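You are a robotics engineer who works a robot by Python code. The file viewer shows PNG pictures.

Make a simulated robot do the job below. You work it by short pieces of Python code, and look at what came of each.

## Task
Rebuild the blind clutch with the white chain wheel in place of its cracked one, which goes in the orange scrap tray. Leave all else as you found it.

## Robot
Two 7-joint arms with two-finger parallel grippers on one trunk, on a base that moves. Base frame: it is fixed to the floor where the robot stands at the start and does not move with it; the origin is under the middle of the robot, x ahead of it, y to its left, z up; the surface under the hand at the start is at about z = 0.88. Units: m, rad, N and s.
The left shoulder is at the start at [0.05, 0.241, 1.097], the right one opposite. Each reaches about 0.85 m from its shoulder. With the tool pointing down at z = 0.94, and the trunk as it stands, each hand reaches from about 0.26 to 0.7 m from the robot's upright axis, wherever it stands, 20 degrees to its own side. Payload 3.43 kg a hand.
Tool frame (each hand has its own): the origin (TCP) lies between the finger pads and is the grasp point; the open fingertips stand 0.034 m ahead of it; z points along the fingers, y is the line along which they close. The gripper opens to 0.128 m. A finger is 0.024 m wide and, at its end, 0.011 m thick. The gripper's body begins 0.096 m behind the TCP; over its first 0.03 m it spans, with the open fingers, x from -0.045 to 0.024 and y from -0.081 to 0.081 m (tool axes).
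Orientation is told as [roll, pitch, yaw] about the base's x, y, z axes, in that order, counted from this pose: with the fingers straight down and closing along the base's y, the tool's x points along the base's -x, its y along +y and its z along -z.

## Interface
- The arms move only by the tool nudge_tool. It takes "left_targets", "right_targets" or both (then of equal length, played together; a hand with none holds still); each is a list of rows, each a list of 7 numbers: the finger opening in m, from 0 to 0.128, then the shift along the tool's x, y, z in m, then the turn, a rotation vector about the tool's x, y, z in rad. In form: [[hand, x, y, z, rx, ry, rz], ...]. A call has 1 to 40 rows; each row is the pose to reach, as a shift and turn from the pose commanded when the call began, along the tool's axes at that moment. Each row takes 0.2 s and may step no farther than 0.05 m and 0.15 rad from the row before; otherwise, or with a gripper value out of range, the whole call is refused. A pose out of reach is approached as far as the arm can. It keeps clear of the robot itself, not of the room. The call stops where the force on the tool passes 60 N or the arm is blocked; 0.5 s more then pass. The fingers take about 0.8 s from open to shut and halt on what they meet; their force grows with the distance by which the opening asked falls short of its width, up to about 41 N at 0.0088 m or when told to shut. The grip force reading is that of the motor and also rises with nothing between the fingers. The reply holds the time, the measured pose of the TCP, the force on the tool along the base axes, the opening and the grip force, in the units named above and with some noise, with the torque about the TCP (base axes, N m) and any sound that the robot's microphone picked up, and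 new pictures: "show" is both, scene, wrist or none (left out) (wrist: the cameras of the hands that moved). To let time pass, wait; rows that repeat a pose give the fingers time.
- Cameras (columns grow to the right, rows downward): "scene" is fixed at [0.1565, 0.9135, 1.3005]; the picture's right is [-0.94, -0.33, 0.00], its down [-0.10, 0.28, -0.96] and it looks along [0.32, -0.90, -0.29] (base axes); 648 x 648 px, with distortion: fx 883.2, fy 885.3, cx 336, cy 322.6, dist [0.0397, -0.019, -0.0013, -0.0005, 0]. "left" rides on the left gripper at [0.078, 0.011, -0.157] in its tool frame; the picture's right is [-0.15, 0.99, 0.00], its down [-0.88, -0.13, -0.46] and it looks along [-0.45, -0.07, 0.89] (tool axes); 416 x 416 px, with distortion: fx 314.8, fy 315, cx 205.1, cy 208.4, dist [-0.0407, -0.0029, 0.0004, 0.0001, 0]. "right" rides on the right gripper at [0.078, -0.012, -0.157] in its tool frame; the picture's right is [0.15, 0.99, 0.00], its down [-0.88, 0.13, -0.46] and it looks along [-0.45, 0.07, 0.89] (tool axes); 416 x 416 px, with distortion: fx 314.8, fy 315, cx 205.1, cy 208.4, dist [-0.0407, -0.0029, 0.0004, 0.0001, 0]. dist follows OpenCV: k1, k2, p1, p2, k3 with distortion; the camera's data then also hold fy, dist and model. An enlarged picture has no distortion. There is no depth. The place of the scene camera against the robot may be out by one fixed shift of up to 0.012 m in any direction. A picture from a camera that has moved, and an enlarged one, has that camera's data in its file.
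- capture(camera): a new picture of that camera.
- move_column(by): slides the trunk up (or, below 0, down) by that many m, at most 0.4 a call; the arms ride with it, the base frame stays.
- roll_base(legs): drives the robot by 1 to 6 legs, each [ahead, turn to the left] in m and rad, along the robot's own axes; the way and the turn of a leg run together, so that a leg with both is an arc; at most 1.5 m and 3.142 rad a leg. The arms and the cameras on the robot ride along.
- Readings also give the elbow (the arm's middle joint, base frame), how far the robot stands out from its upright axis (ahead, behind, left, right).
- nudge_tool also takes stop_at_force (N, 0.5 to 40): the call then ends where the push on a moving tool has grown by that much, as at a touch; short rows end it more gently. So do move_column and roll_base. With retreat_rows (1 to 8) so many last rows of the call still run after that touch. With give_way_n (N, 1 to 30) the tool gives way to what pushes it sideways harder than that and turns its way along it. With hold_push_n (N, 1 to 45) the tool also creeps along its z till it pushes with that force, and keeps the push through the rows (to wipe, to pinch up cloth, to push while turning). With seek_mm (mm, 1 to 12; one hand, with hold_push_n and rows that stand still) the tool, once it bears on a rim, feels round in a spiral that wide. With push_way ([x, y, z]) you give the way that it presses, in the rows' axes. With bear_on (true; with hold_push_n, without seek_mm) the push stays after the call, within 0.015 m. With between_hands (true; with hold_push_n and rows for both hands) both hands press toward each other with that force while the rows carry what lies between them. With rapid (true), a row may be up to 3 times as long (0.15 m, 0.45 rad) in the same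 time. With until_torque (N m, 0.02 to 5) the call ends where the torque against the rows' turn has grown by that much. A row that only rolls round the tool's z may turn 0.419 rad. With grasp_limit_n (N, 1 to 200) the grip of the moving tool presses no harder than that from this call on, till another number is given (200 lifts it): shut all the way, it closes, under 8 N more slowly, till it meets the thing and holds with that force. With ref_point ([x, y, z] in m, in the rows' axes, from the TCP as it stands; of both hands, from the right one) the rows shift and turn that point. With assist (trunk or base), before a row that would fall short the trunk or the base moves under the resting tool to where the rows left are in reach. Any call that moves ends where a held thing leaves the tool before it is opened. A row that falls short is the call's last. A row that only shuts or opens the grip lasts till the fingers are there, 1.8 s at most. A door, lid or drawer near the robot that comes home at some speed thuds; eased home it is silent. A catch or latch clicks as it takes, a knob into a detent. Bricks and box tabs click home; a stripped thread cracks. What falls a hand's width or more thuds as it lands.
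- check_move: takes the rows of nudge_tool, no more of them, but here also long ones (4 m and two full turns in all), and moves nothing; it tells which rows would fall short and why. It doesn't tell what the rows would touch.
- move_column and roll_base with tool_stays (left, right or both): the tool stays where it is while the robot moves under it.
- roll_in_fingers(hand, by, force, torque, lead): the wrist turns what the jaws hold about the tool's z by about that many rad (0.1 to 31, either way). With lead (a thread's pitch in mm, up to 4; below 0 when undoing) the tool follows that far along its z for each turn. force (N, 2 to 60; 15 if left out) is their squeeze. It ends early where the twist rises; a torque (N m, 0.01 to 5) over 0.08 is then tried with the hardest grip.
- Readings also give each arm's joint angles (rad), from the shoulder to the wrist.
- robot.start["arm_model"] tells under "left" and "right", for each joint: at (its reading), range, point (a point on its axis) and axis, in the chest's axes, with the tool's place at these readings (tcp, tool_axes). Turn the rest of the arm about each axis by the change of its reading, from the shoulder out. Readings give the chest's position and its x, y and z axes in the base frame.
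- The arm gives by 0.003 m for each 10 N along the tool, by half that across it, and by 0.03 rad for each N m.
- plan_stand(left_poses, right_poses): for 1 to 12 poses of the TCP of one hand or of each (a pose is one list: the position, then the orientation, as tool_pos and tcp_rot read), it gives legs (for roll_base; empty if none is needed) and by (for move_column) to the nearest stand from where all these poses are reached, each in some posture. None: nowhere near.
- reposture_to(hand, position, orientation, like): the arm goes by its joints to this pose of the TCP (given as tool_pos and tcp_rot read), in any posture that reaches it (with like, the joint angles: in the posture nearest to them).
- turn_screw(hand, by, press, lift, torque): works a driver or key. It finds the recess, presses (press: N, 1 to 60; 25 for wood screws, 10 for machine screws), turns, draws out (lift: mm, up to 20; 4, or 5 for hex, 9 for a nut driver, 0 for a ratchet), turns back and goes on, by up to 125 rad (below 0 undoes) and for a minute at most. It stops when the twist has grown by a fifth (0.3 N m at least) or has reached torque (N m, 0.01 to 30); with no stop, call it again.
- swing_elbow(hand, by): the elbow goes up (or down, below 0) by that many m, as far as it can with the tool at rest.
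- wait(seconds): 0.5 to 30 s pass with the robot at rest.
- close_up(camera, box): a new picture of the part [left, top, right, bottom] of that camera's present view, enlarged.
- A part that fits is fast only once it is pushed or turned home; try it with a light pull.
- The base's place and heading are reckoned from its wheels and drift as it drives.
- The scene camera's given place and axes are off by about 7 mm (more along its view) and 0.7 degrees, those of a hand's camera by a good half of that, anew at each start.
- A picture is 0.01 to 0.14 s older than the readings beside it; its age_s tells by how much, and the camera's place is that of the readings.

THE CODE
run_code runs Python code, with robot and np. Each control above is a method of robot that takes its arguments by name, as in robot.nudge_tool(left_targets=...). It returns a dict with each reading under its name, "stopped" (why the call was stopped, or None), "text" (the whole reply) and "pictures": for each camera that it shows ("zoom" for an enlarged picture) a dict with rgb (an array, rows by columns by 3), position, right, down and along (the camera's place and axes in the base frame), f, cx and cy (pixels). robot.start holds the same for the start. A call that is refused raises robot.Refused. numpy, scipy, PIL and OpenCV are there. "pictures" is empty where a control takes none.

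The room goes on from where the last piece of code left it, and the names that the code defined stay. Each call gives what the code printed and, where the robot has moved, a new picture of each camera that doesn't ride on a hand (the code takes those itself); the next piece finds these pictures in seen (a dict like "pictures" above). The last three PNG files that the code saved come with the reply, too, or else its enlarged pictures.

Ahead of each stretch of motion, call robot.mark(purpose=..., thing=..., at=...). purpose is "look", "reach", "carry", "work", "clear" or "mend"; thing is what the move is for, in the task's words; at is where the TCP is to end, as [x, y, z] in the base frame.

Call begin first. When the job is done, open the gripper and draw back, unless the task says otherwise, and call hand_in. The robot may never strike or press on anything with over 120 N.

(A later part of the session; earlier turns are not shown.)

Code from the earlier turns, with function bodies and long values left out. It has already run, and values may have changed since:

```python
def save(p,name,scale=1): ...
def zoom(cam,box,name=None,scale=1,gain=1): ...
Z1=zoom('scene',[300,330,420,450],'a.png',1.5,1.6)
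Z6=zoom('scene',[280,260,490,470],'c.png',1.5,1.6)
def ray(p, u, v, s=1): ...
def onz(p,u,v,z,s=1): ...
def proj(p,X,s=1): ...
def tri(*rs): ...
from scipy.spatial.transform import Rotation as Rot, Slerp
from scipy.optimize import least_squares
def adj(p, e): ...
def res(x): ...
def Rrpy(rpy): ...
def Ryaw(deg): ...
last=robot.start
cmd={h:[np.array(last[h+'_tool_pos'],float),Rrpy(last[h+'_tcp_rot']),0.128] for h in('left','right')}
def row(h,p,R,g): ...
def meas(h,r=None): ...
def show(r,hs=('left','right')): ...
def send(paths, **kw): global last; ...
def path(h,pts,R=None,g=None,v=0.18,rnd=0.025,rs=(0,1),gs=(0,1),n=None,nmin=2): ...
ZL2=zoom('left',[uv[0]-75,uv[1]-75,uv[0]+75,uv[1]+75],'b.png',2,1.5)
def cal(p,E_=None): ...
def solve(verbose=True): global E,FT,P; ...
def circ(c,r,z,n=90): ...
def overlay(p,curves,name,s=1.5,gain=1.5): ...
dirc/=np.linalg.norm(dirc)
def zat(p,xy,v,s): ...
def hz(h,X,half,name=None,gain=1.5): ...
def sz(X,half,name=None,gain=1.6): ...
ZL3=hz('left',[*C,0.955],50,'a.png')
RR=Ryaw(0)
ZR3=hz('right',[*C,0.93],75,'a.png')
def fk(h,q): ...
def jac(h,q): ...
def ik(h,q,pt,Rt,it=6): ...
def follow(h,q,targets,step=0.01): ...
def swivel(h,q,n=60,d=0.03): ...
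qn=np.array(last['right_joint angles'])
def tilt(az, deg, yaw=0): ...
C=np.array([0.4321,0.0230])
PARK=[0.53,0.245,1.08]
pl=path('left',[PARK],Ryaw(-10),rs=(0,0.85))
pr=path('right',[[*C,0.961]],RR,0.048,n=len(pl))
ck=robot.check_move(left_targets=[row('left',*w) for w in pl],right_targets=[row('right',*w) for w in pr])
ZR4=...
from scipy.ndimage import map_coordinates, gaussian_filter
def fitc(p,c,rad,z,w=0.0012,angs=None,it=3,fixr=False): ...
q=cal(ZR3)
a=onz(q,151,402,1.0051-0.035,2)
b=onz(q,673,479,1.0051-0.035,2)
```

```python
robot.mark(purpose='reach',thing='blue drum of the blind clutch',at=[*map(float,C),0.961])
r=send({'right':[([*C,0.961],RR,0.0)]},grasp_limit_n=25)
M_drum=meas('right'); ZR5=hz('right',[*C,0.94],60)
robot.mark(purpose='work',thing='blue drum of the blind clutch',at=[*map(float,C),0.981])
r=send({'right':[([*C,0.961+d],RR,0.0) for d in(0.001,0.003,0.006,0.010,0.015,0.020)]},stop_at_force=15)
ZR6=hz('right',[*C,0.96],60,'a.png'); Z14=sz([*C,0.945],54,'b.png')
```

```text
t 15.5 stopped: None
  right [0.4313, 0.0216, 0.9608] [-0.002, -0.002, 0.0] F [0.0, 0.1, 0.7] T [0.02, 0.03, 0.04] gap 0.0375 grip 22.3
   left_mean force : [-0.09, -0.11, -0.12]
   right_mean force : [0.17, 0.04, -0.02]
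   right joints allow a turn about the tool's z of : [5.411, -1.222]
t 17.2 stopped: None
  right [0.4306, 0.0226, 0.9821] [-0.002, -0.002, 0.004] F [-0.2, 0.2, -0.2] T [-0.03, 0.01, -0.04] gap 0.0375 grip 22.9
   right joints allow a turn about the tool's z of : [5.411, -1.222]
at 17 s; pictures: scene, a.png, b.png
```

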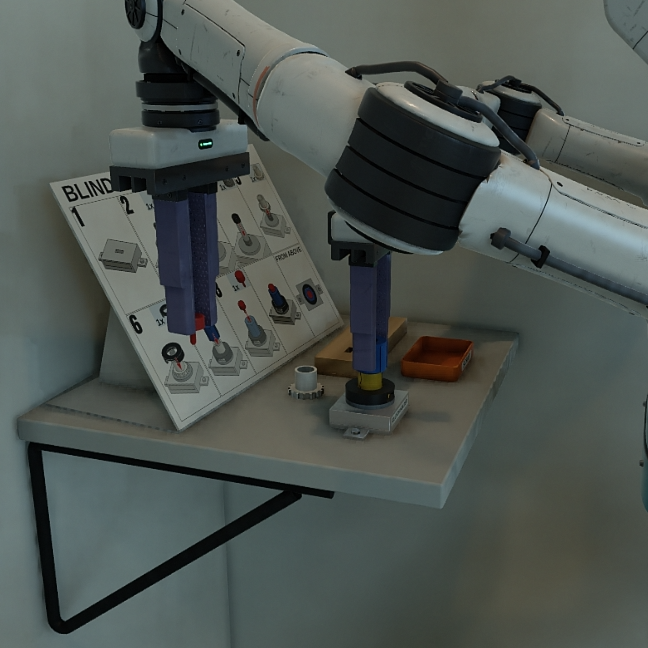

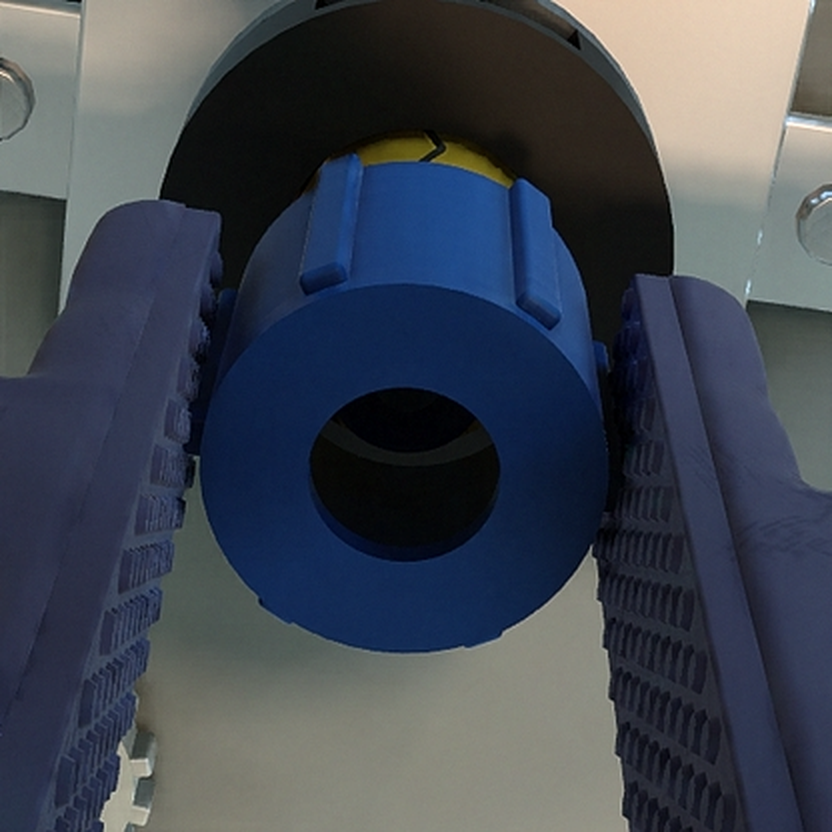

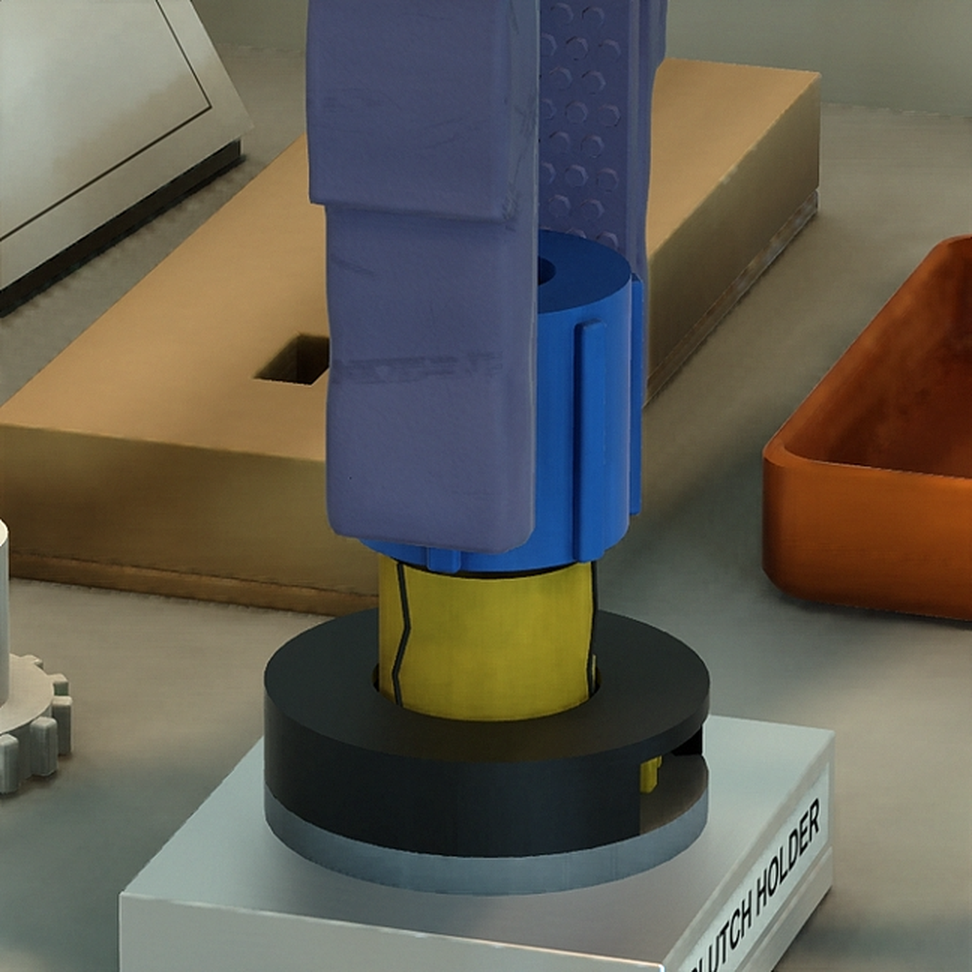

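```python
def elbow_ok(pp):
    o=follow('right',last['right_joint angles'],[(w[0],w[1]) for w in pp]); m=min(x[2] for x in o); print('predicted elbow y min',m); return m>-0.275
def st(r): print('   out',r['stands out'],'elbow',r['right_elbow'],r['right_joint angles'])
DR=np.array([0.361,0.058])
pp=path('right',[[*C,1.022],[*DR,1.022],[*DR,0.927]],rnd=[0.018,0.035],v=0.15)
assert elbow_ok(pp)
robot.mark(purpose='carry',thing='blue drum of the blind clutch',at=[*map(float,DR),0.922])
r=send({'right':pp}); st(r)
assert not r['stopped']
r=send({'right':[([*DR,0.927-0.001*k],RR,0.0) for k in range(1,10)]},stop_at_force=2.5); st(r)
ZR7=hz('right',[*DR,0.90],70,'a.png'); Z15=sz([0.40,0.04,0.915],75,'b.png')
```

```text
predicted elbow y min -0.2632
t 19.5 stopped: None
  right [0.3604, 0.0587, 0.9276] [-0.002, -0.002, 0.002] F [0.0, 0.3, -0.4] T [-0.01, 0.03, 0.02] gap 0.0375 grip 22.8
   right joints allow a turn about the tool's z of : [5.061, -1.396]
   out [0.576, 0.28, 0.462, 0.3] elbow [0.3508, -0.2401, 1.1781] [1.833, 0.065, -1.625, 1.684, -1.318, 1.508, -1.538]
t 21.9 stopped: stopped in row 9 (right hand): the force on the tool changed by as much as was asked; the commanded pose now lies on the row's line, as far along as the tool got
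  right [0.3613, 0.0582, 0.9213] [-0.002, -0.002, 0.004] F [-0.1, -0.1, 0.5] T [0.01, 0.0, -0.03] gap 0.0375 grip 22.9
   right joints allow a turn about the tool's z of : [5.061, -1.396]
   stopped in row 9 (right hand) : the force on the tool changed by as much as was asked; the commanded pose now lies on the row's line, as far along as the tool got
   out [0.576, 0.28, 0.462, 0.3] elbow [0.3528, -0.2427, 1.1749] [1.822, 0.066, -1.634, 1.689, -1.328, 1.499, -1.536]
at 22 s; pictures: scene, a.png, b.png
```

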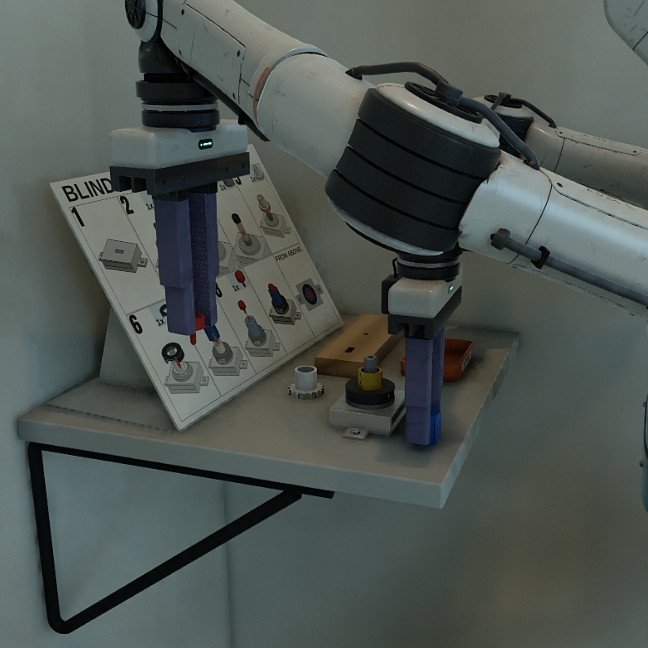

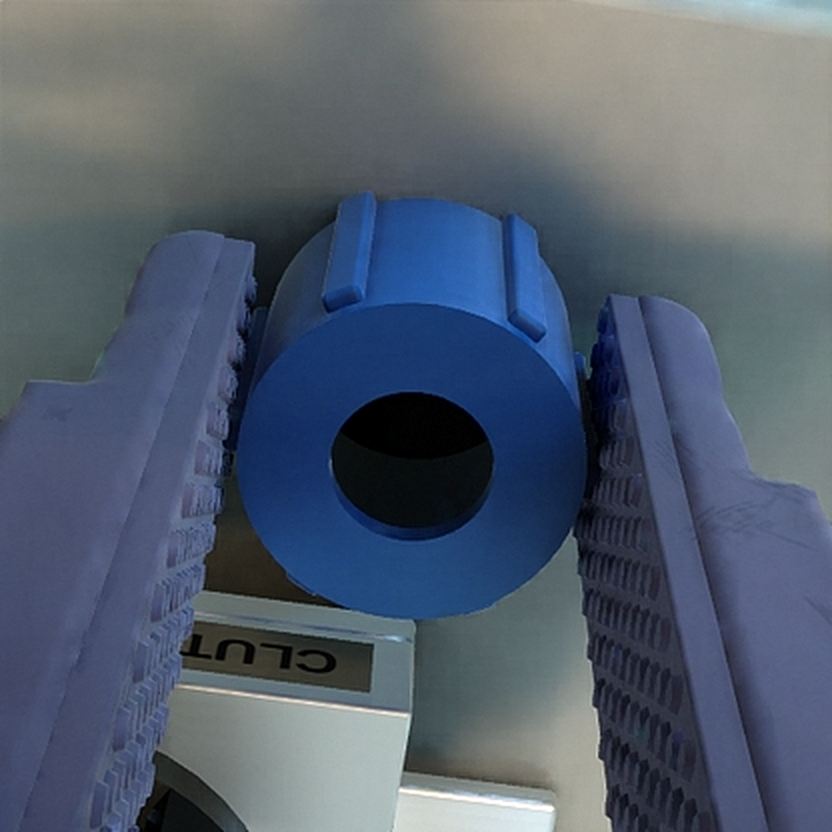

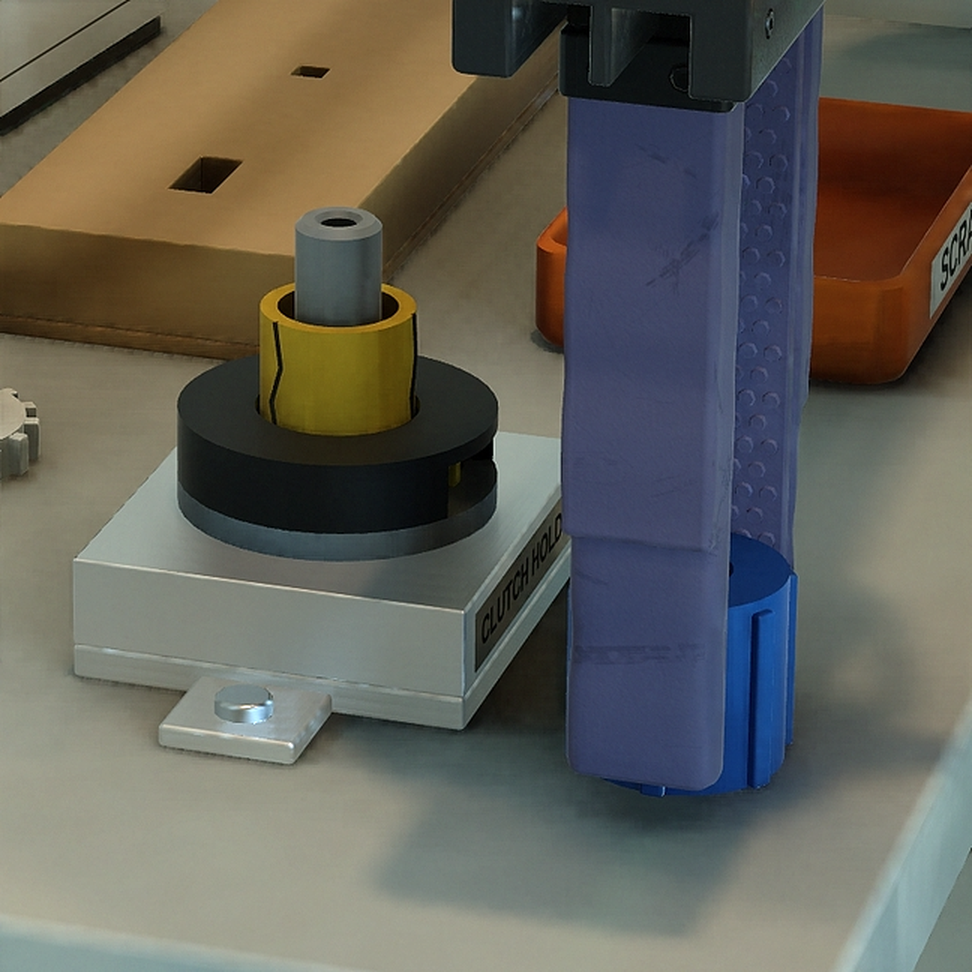

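```python
M_drum_down=meas('right')
def chain(h,*segs):
    # segs: lists of rows or callables using cmd
    c0=list(cmd[h]); out=[]
    for s in segs:
        out+=s() if callable(s) else s
        cmd[h]=[np.array(out[-1][0],float),out[-1][1],out[-1][2]]
    cmd[h]=c0; return out
CR=np.array([0.4320,0.0222])
p=cmd['right'][0].copy()
robot.mark(purpose='clear',thing='blue drum of the blind clutch',at=list(map(float,p)))
r=send({'right':[(p,RR,0.05)]})
robot.mark(purpose='reach',thing='black cover of the blind clutch',at=[*map(float,CR),0.9425])
pp=path('right',[[p[0],p[1],1.01],[*CR,1.01],[*CR,0.9425]],RR,0.07,rnd=[0.035,0.03],gs=(0,0.5),v=0.17)
assert elbow_ok(pp)
r=send({'right':pp}); st(r)
ZR8=hz('right',[*CR,0.92],70,'a.png'); Z16=sz([0.41,0.03,0.92],75,'b.png')
f=fitc(ZR8,CR,0.014,0.9385); print(f,f[0]-ZR8['M'][0][:2])
f=fitc(ZR8,CR,0.028,0.919,w=0.0008); print(f,f[0]-ZR8['M'][0][:2])
```

```text
t 22.6 stopped: None
  right [0.3613, 0.0582, 0.9213] [-0.002, -0.002, 0.002] F [-0.6, 0.1, 0.9] T [0.01, -0.02, 0.02] gap 0.0503 grip 0.1
   left_mean force : [0.17, 0.1, 0.03]
   right_mean force : [-0.07, -0.2, 0.15]
   right joints allow a turn about the tool's z of : [5.061, -1.396]
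predicted elbow y min -0.2671
t 25.1 stopped: None
  right [0.4326, 0.0217, 0.9422] [0.002, -0.002, 0.0] F [0.2, 0.2, -0.7] T [0.01, -0.01, 0.0] gap 0.0703 grip 0.1
   right joints allow a turn about the tool's z of : [5.411, -1.222]
   out [0.576, 0.28, 0.462, 0.321] elbow [0.3485, -0.2661, 1.1717] [1.817, 0.15, -1.614, 1.52, -1.33, 1.576, -1.777]
(array([0.4323, 0.0224]), 0.01343, 0.77) [-0.0003  0.0007]
(array([0.4328, 0.0225]), 0.02798, 0.97) [0.0002 0.0008]
at 25 s; pictures: scene, a.png, b.png
```

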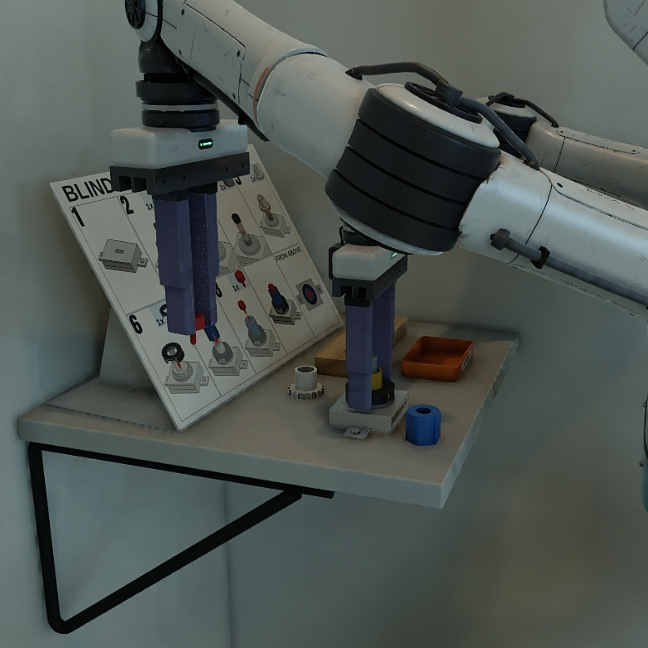

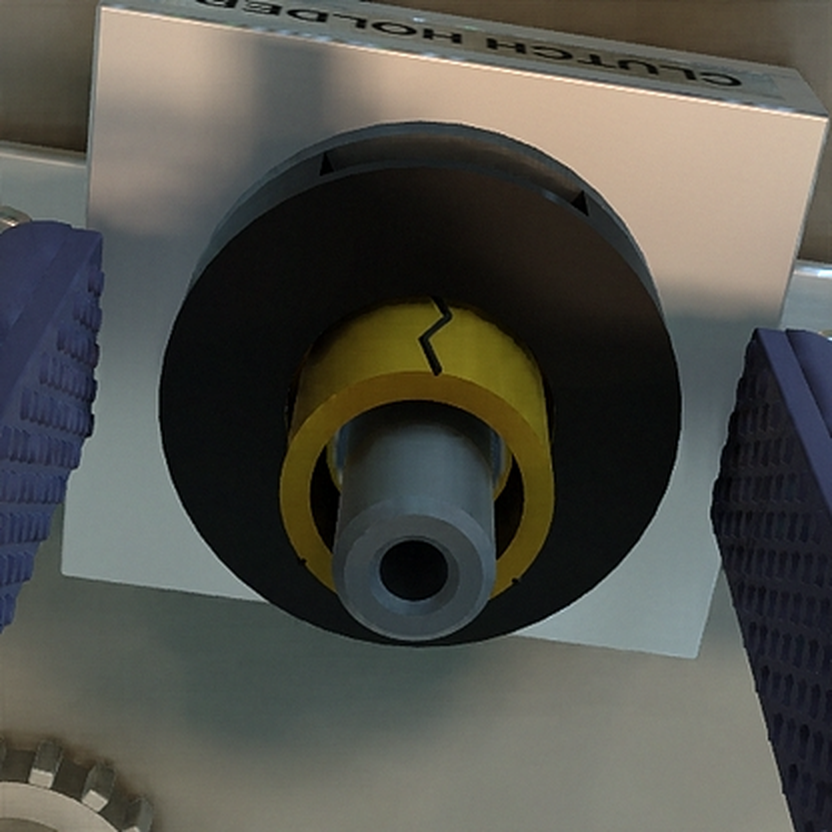

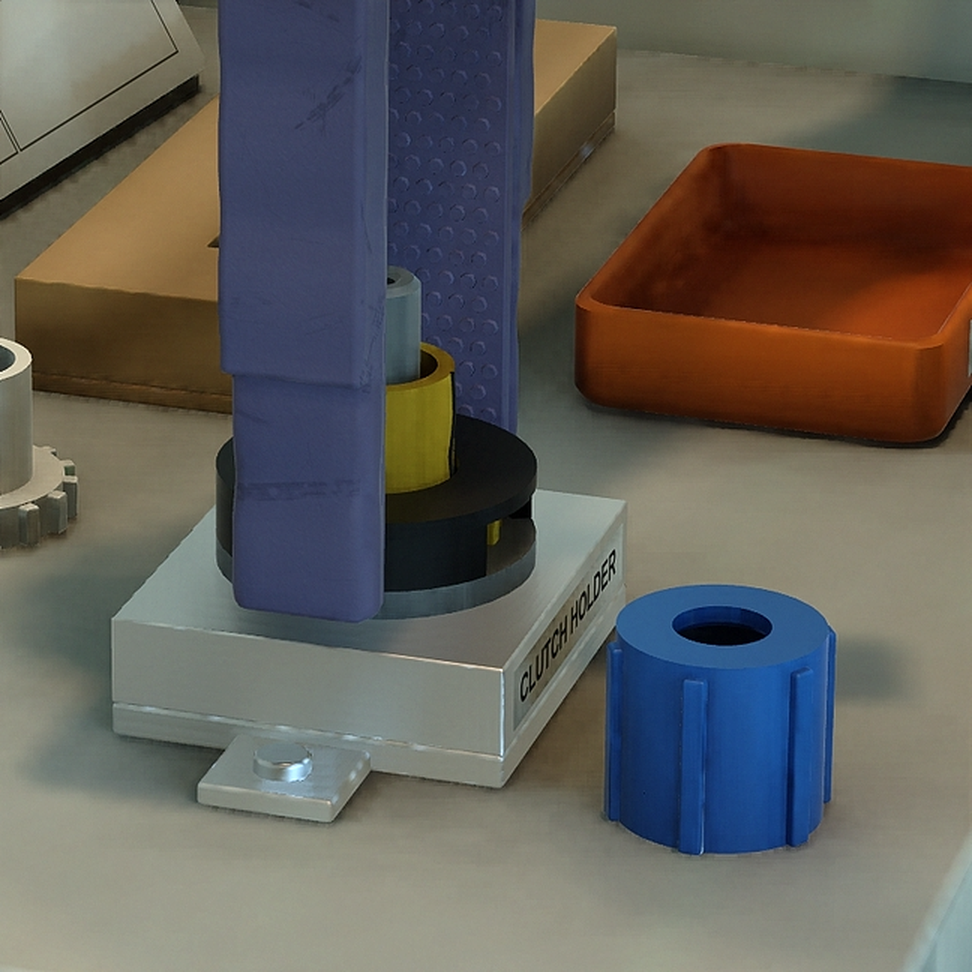

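```python
print('tip z',zat(Z16,[0.4326-0.0114,0.0217+0.0351],608,1.5),'flange top',zat(Z1,C+dirc*0.028,610,1.5))
p=cmd['right'][0]+[0,0.0007,0.0008]
robot.mark(purpose='reach',thing='black cover of the blind clutch',at=list(map(float,p)))
r=send({'right':[(p,RR,0.063),(p,RR,0.0)]},grasp_limit_n=25)
M_cov=meas('right'); ZR9=hz('right',[*CR,0.92],70)
robot.mark(purpose='work',thing='black cover of the blind clutch',at=list(map(float,p+[0,0,0.016])))
r=send({'right':[(p+[0,0,d],RR,0.0) for d in(0.001,0.003,0.006,0.011,0.016)]},stop_at_force=15)
ZR10=hz('right',[*CR,0.935],70,'a.png'); Z17=sz([*CR,0.93],54,'b.png'); save(ZR10['full'],'c.png',2)
```

```text
tip z 0.9068 flange top 0.9066
t 26.3 stopped: None
  right [0.4312, 0.0218, 0.943] [0.002, -0.001, 0.0] F [0.8, 0.5, 0.2] T [-0.01, -0.02, -0.01] gap 0.0551 grip 23.6
   right joints allow a turn about the tool's z of : [5.411, -1.222]
   heard : pop
t 27.8 stopped: None
  right [0.432, 0.0229, 0.9581] [0.002, -0.001, 0.0] F [0.4, 0.2, 0.2] T [0.0, -0.02, 0.02] gap 0.0551 grip 23.8
   right joints allow a turn about the tool's z of : [5.411, -1.222]
at 28 s; pictures: scene, a.png, b.png, c.png
```

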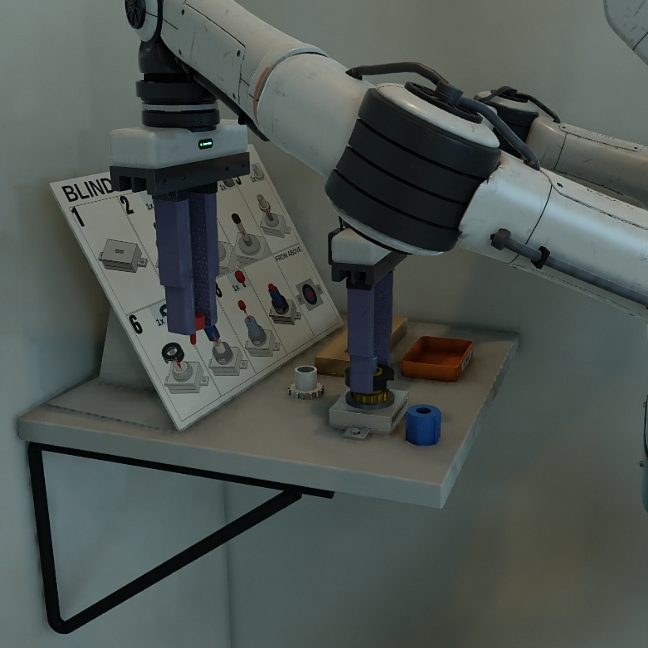

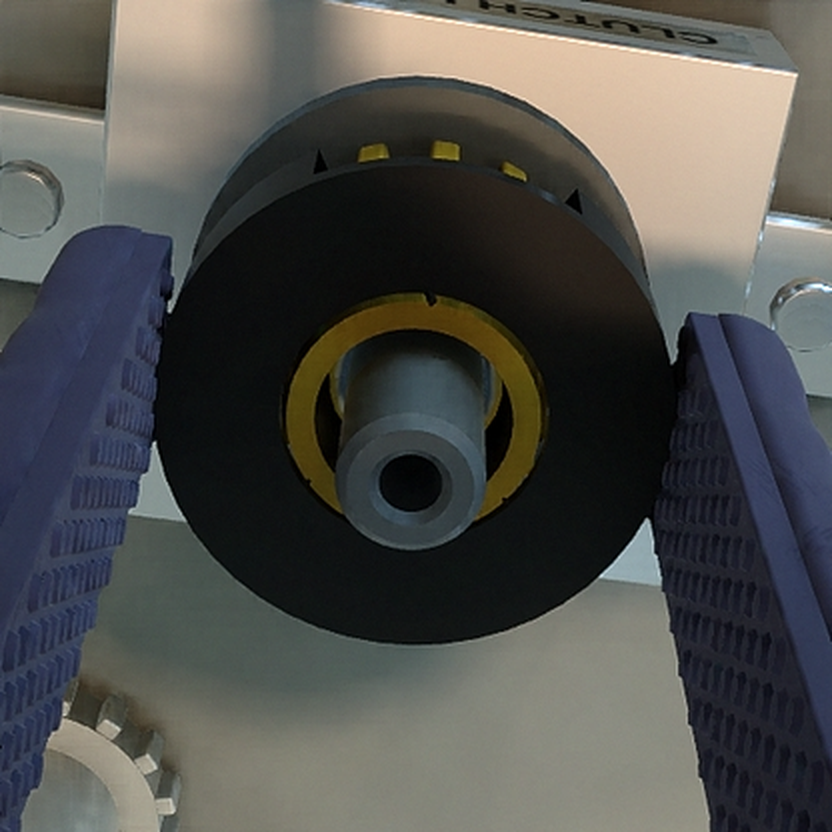

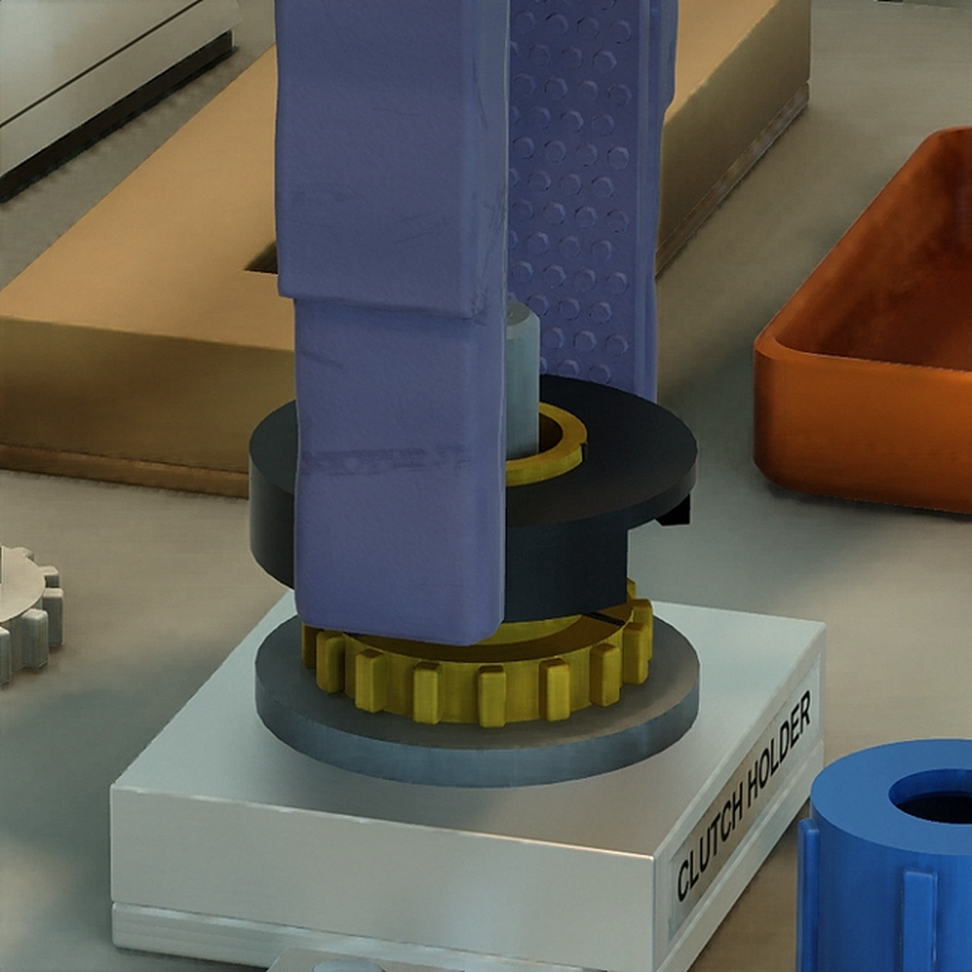

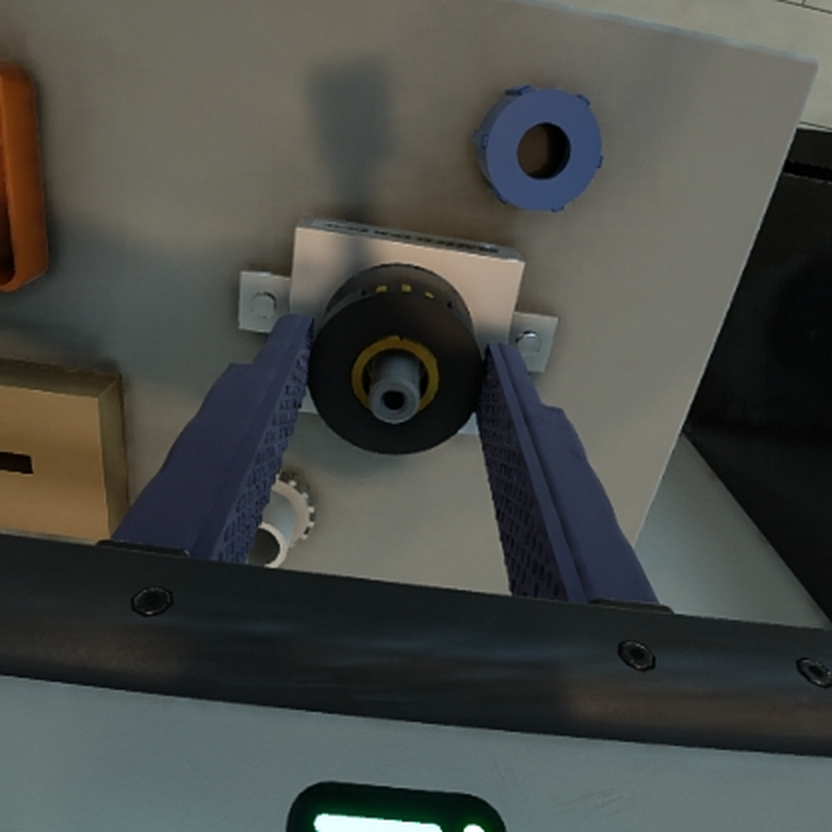

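```python
CV=np.array([0.515,0.060]); p=cmd['right'][0].copy()
pp=path('right',[[p[0],p[1],1.018],[*CV,1.018],[*CV,0.920]],rnd=[0.02,0.035],v=0.15)
assert elbow_ok(pp)
ck=robot.check_move(right_targets=[row('right',*w) for w in pp]); print(ck['text']); assert ck['text'].startswith('every')
robot.mark(purpose='carry',thing='black cover of the blind clutch',at=[*map(float,CV),0.916])
r=send({'right':pp}); st(r)
assert not r['stopped']
r=send({'right':[([*CV,0.920-0.001*k],RR,0.0) for k in range(1,10)]},stop_at_force=2.5); st(r)
M_cov_down=meas('right')
ZR11=hz('right',[*CV,0.89],70); save(ZR11['full'],'a.png',2); Z18=sz([0.475,0.03,0.915],85,'b.png'); ZR12=hz('right',[0.528,-0.0234,0.90],50,'c.png')
print(fitc(ZR12,[0.528,-0.0234],0.0135,0.9115,w=0.0015))
```

```text
predicted elbow y min -0.2652
every row is in reach
t 30.7 stopped: None
  right [0.5153, 0.0604, 0.9177] [0.002, -0.001, 0.0] F [-0.2, 1.0, -0.7] T [0.02, 0.01, 0.0] gap 0.0551 grip 23.7
   right joints allow a turn about the tool's z of : [5.236, -0.873]
   out [0.576, 0.28, 0.462, 0.296] elbow [0.353, -0.1925, 1.1448] [1.733, -0.087, -1.641, 0.991, -1.391, 1.587, -2.07]
t 32.6 stopped: stopped in row 7 (right hand): the force on the tool changed by as much as was asked; the commanded pose now lies on the row's line, as far along as the tool got
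  right [0.5146, 0.0592, 0.9138] [0.002, -0.001, 0.0] F [0.0, 0.4, -0.2] T [-0.01, -0.03, 0.01] gap 0.0551 grip 23.5
   right joints allow a turn about the tool's z of : [5.236, -0.873]
   stopped in row 7 (right hand) : the force on the tool changed by as much as was asked; the commanded pose now lies on the row's line, as far along as the tool got
   out [0.576, 0.28, 0.462, 0.296] elbow [0.3532, -0.1946, 1.1435] [1.728, -0.086, -1.644, 0.997, -1.395, 1.581, -2.068]
(array([ 0.5283, -0.0227]), 0.01336, 0.98)
at 33 s; pictures: scene, a.png, b.png, c.png
```

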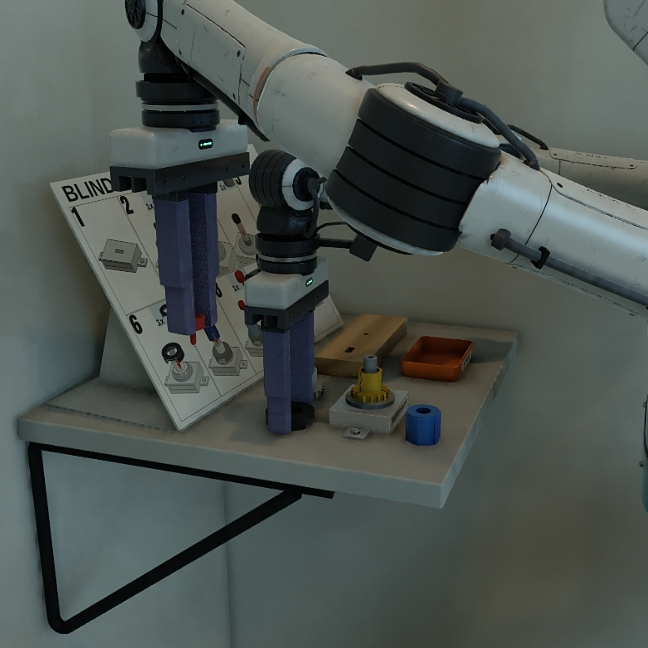

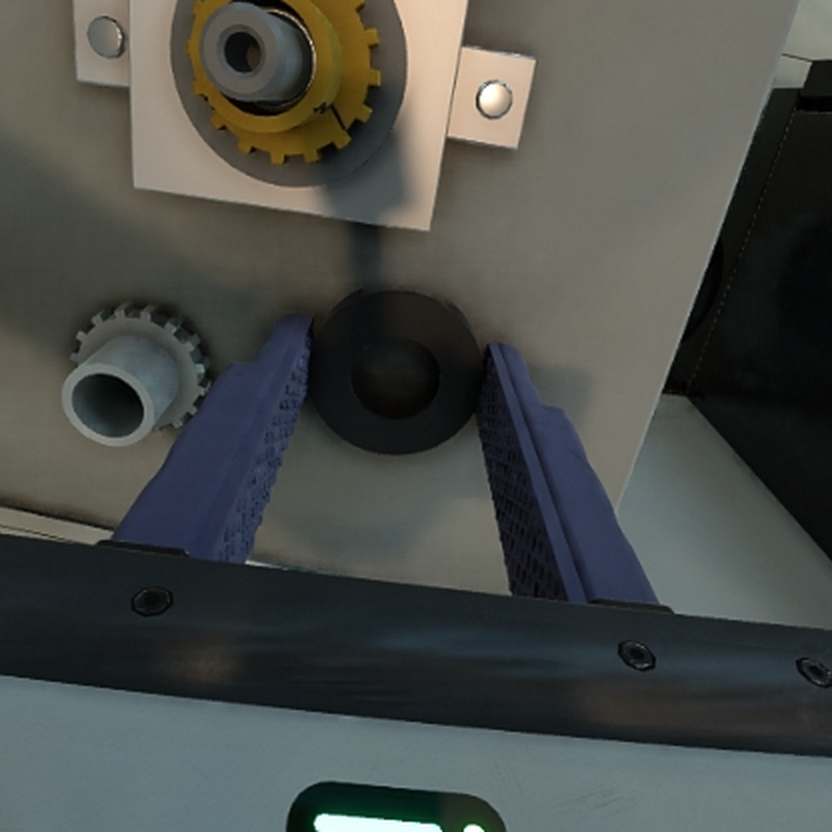

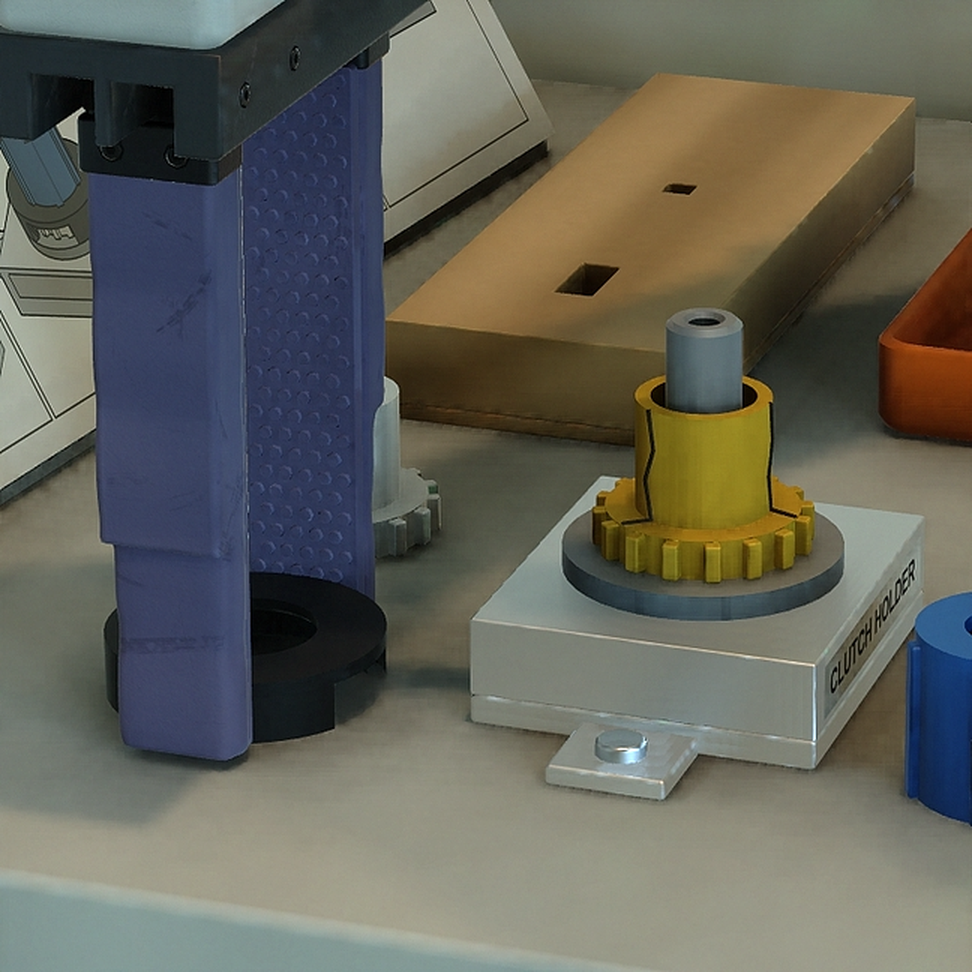

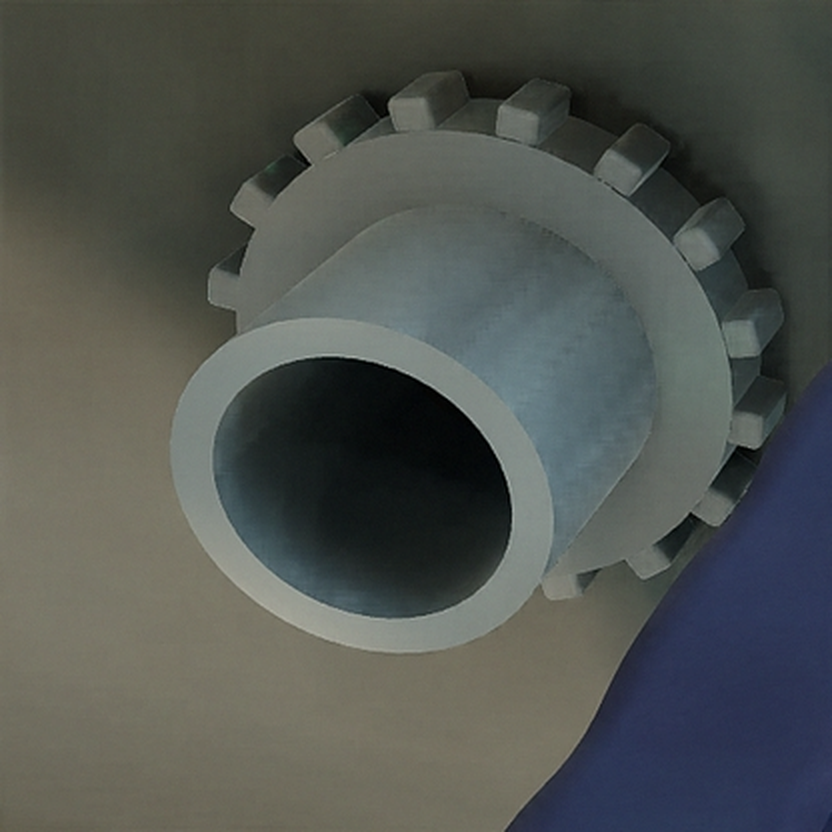

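```python
ZR13=hz('right',[*CR,0.935],35,'c.png')
p=cmd['right'][0].copy()
robot.mark(purpose='clear',thing='black cover of the blind clutch',at=list(map(float,p)))
r=send({'right':[(p,RR,0.067)]})
robot.mark(purpose='reach',thing='cracked chain wheel',at=[*map(float,CR),0.956])
pp=path('right',[[p[0],p[1],1.01],[*CR,1.01],[*CR,0.955]],RR,0.040,rnd=[0.045,0.025],gs=(0.25,0.8),v=0.18)
assert elbow_ok(pp)
r=send({'right':pp}); st(r)
ZR14=hz('right',[*CR,0.93],55,'a.png')
f=fitc(ZR14,CR,0.0135,0.9385); print(f,f[0]-ZR14['M'][0][:2])
def rect(x0,x1,y0,y1,z,n=25):
    t=np.linspace(0,1,n)[:,None]; c=np.array([[x0,y0,z],[x1,y0,z],[x1,y1,z],[x0,y1,z]]); return np.vstack([c[i]+(c[(i+1)%4]-c[i])*t for i in range(4)])
q=cal(ZR3['full'])
for uv in[(10,60),(72,120),(78,220),(20,256)]: print('rim',onz(q,*uv,0.902,2))
for uv in[(96,120),(101,220)]: print('foot',onz(q,*uv,0.88,2))
overlay(Z6,[rect(0.358,0.436,-0.222,-0.115,0.902),rect(0.358,0.436,-0.222,-0.115,0.879)],'b.png')
```

```text
t 33.4 stopped: None
  right [0.5146, 0.0592, 0.9138] [0.002, -0.001, 0.0] F [0.8, -0.3, 0.2] T [0.01, -0.01, -0.02] gap 0.0674 grip 0.0
   left_mean force : [-0.35, 0.07, -0.43]
   right_mean force : [-0.09, -0.05, 0.16]
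   right joints allow a turn about the tool's z of : [5.236, -0.873]
predicted elbow y min -0.2665
t 35.6 stopped: None
  right [0.4328, 0.0238, 0.9566] [-0.004, 0.001, 0.004] F [-0.6, -0.4, -1.1] T [-0.01, -0.01, 0.0] gap 0.0404 grip 0.1
   right joints allow a turn about the tool's z of : [5.411, -1.222]
   out [0.576, 0.28, 0.462, 0.318] elbow [0.3509, -0.2639, 1.1698] [1.81, 0.141, -1.566, 1.497, -1.337, 1.63, -1.78]
(array([0.4307, 0.0231]), 0.01339, 0.78) [-0.0021 -0.0007]
rim [ 0.3603 -0.1337  0.902 ]
rim [ 0.3784 -0.1116  0.902 ]
rim [ 0.4164 -0.112   0.902 ]
rim [ 0.4349 -0.1379  0.902 ]
foot [ 0.3793 -0.1122  0.88  ]
foot [ 0.4204 -0.1124  0.88  ]
at 36 s; pictures: scene, c.png, a.png, b.png
```

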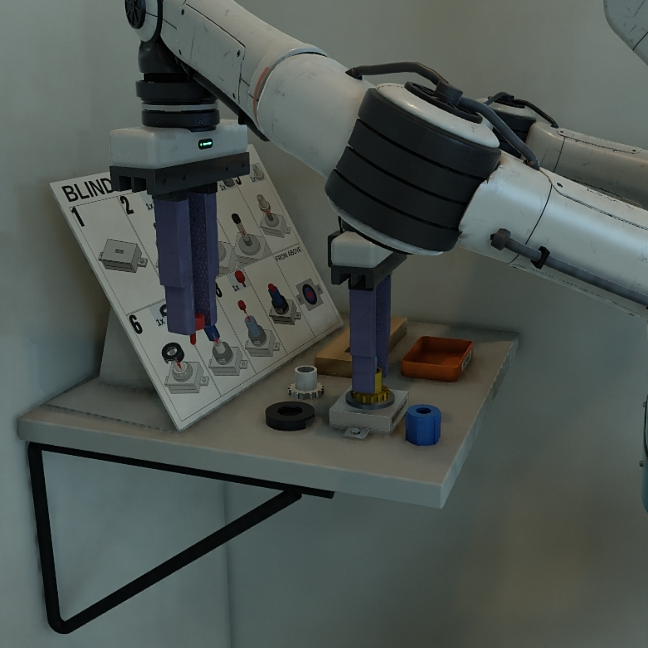

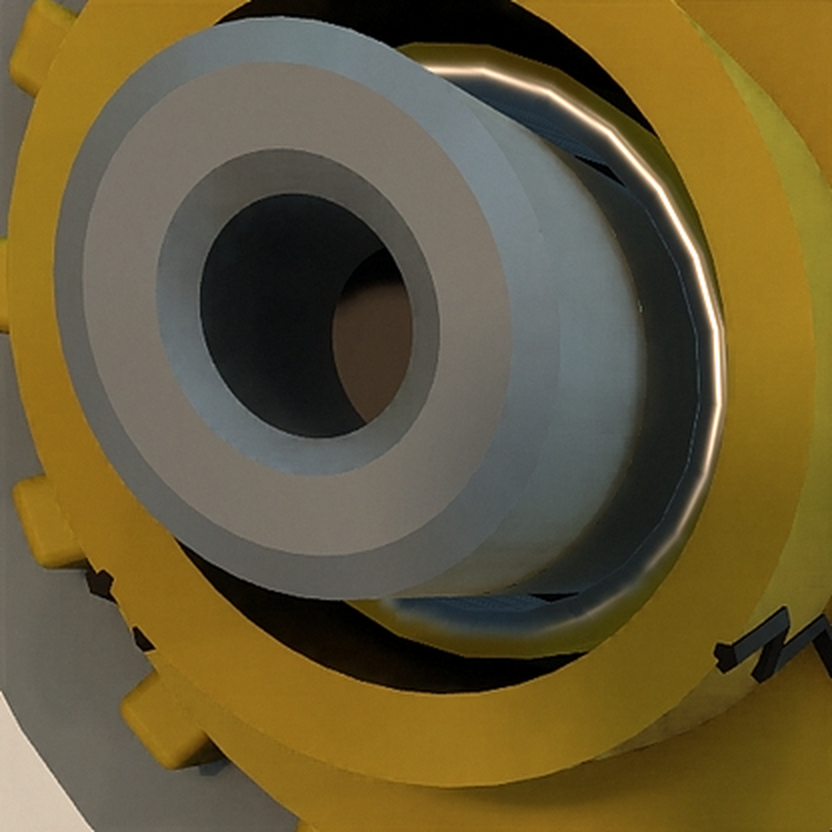

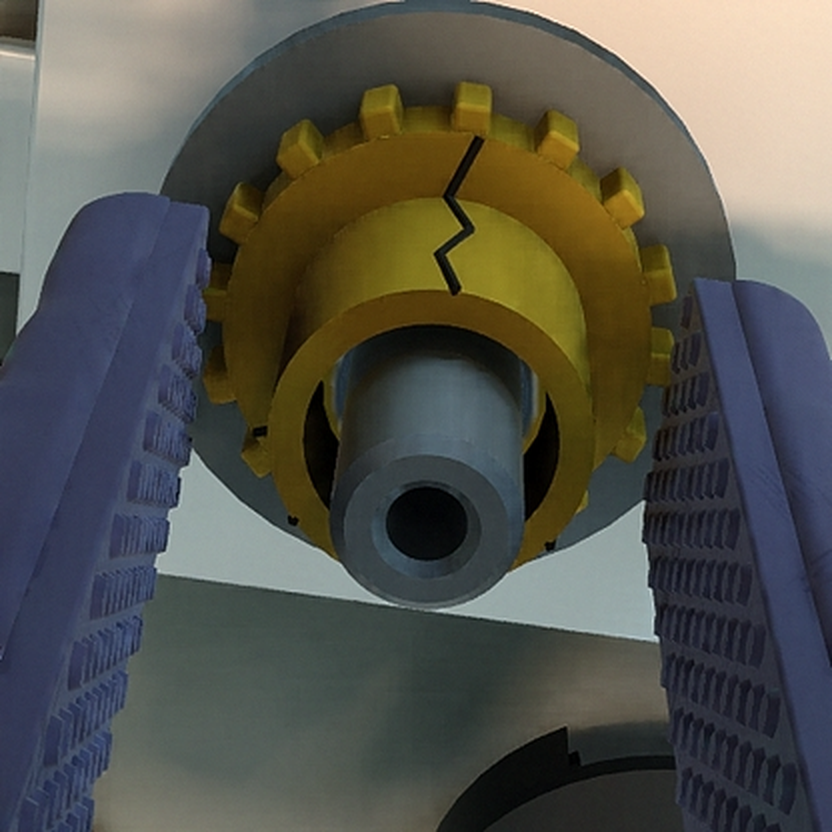

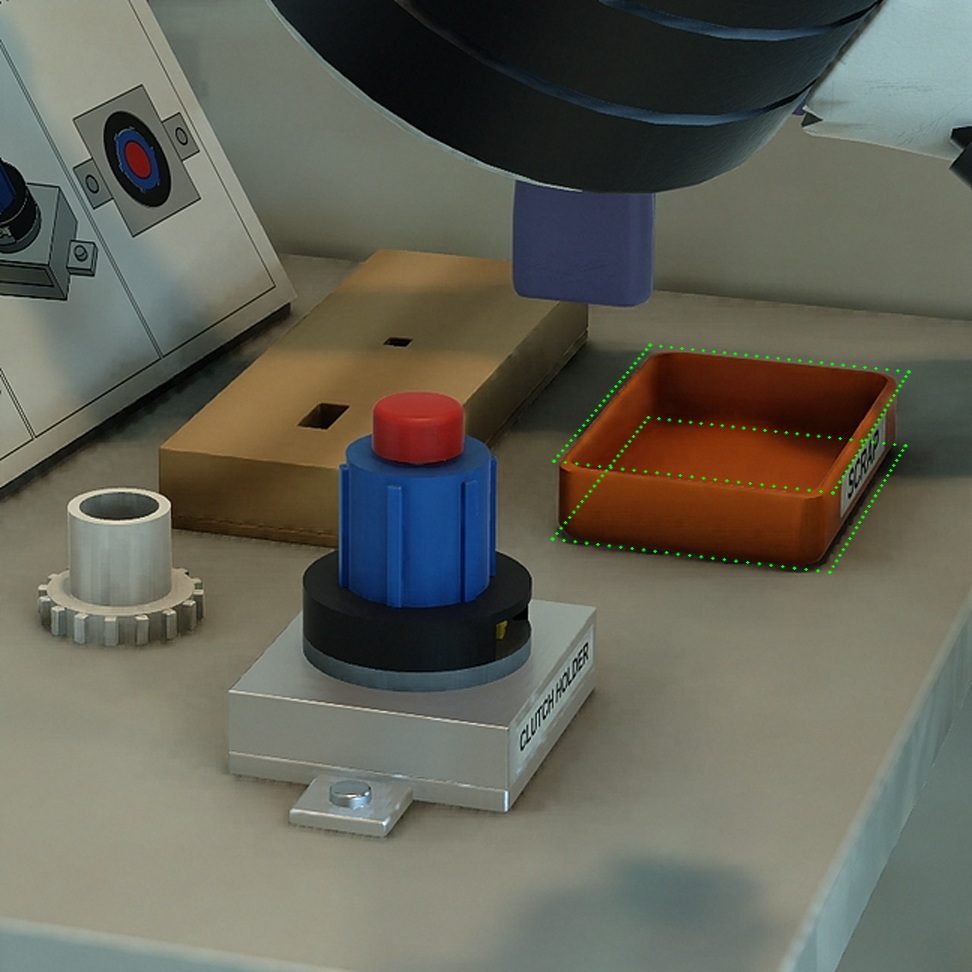

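```python
p=cmd['right'][0]+[-0.0018,-0.0007,0]
robot.mark(purpose='reach',thing='cracked chain wheel',at=list(map(float,p)))
r=send({'right':[(p,RR,0.034),(p,RR,0.0)]},grasp_limit_n=25)
M_wh=meas('right'); ZR15=hz('right',[*CR,0.93],55)
f=fitc(ZR15,CR,0.0135,0.9385); print(f,f[0]-ZR15['M'][0][:2])
robot.mark(purpose='work',thing='cracked chain wheel',at=list(map(float,p+[0,0,0.034])))
r=send({'right':[(p+[0,0,d],RR,0.0) for d in(0.001,0.003,0.006,0.011,0.016,0.021,0.026,0.031,0.034)]},stop_at_force=15); st(r)
ZR16=hz('right',[*CR,0.96],60,'a.png'); Z19=sz([*CR,0.94],54,'b.png')
```

```text
t 36.7 stopped: None
  right [0.4299, 0.0221, 0.9553] [-0.004, 0.001, 0.004] F [-0.2, -0.4, -0.7] T [-0.01, -0.04, -0.03] gap 0.026 grip 23.7
   right joints allow a turn about the tool's z of : [5.411, -1.222]
(array([0.4325, 0.0219]), 0.01337, 0.68) [ 0.0026 -0.0002]
t 38.9 stopped: None
  right [0.4305, 0.0226, 0.9905] [-0.002, 0.001, 0.004] F [0.8, -0.8, 0.6] T [0.03, -0.04, 0.02] gap 0.026 grip 23.7
   right joints allow a turn about the tool's z of : [5.411, -1.222]
   out [0.576, 0.28, 0.462, 0.318] elbow [0.3458, -0.2648, 1.188] [1.861, 0.134, -1.524, 1.464, -1.293, 1.688, -1.792]
at 39 s; pictures: scene, a.png, b.png
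```

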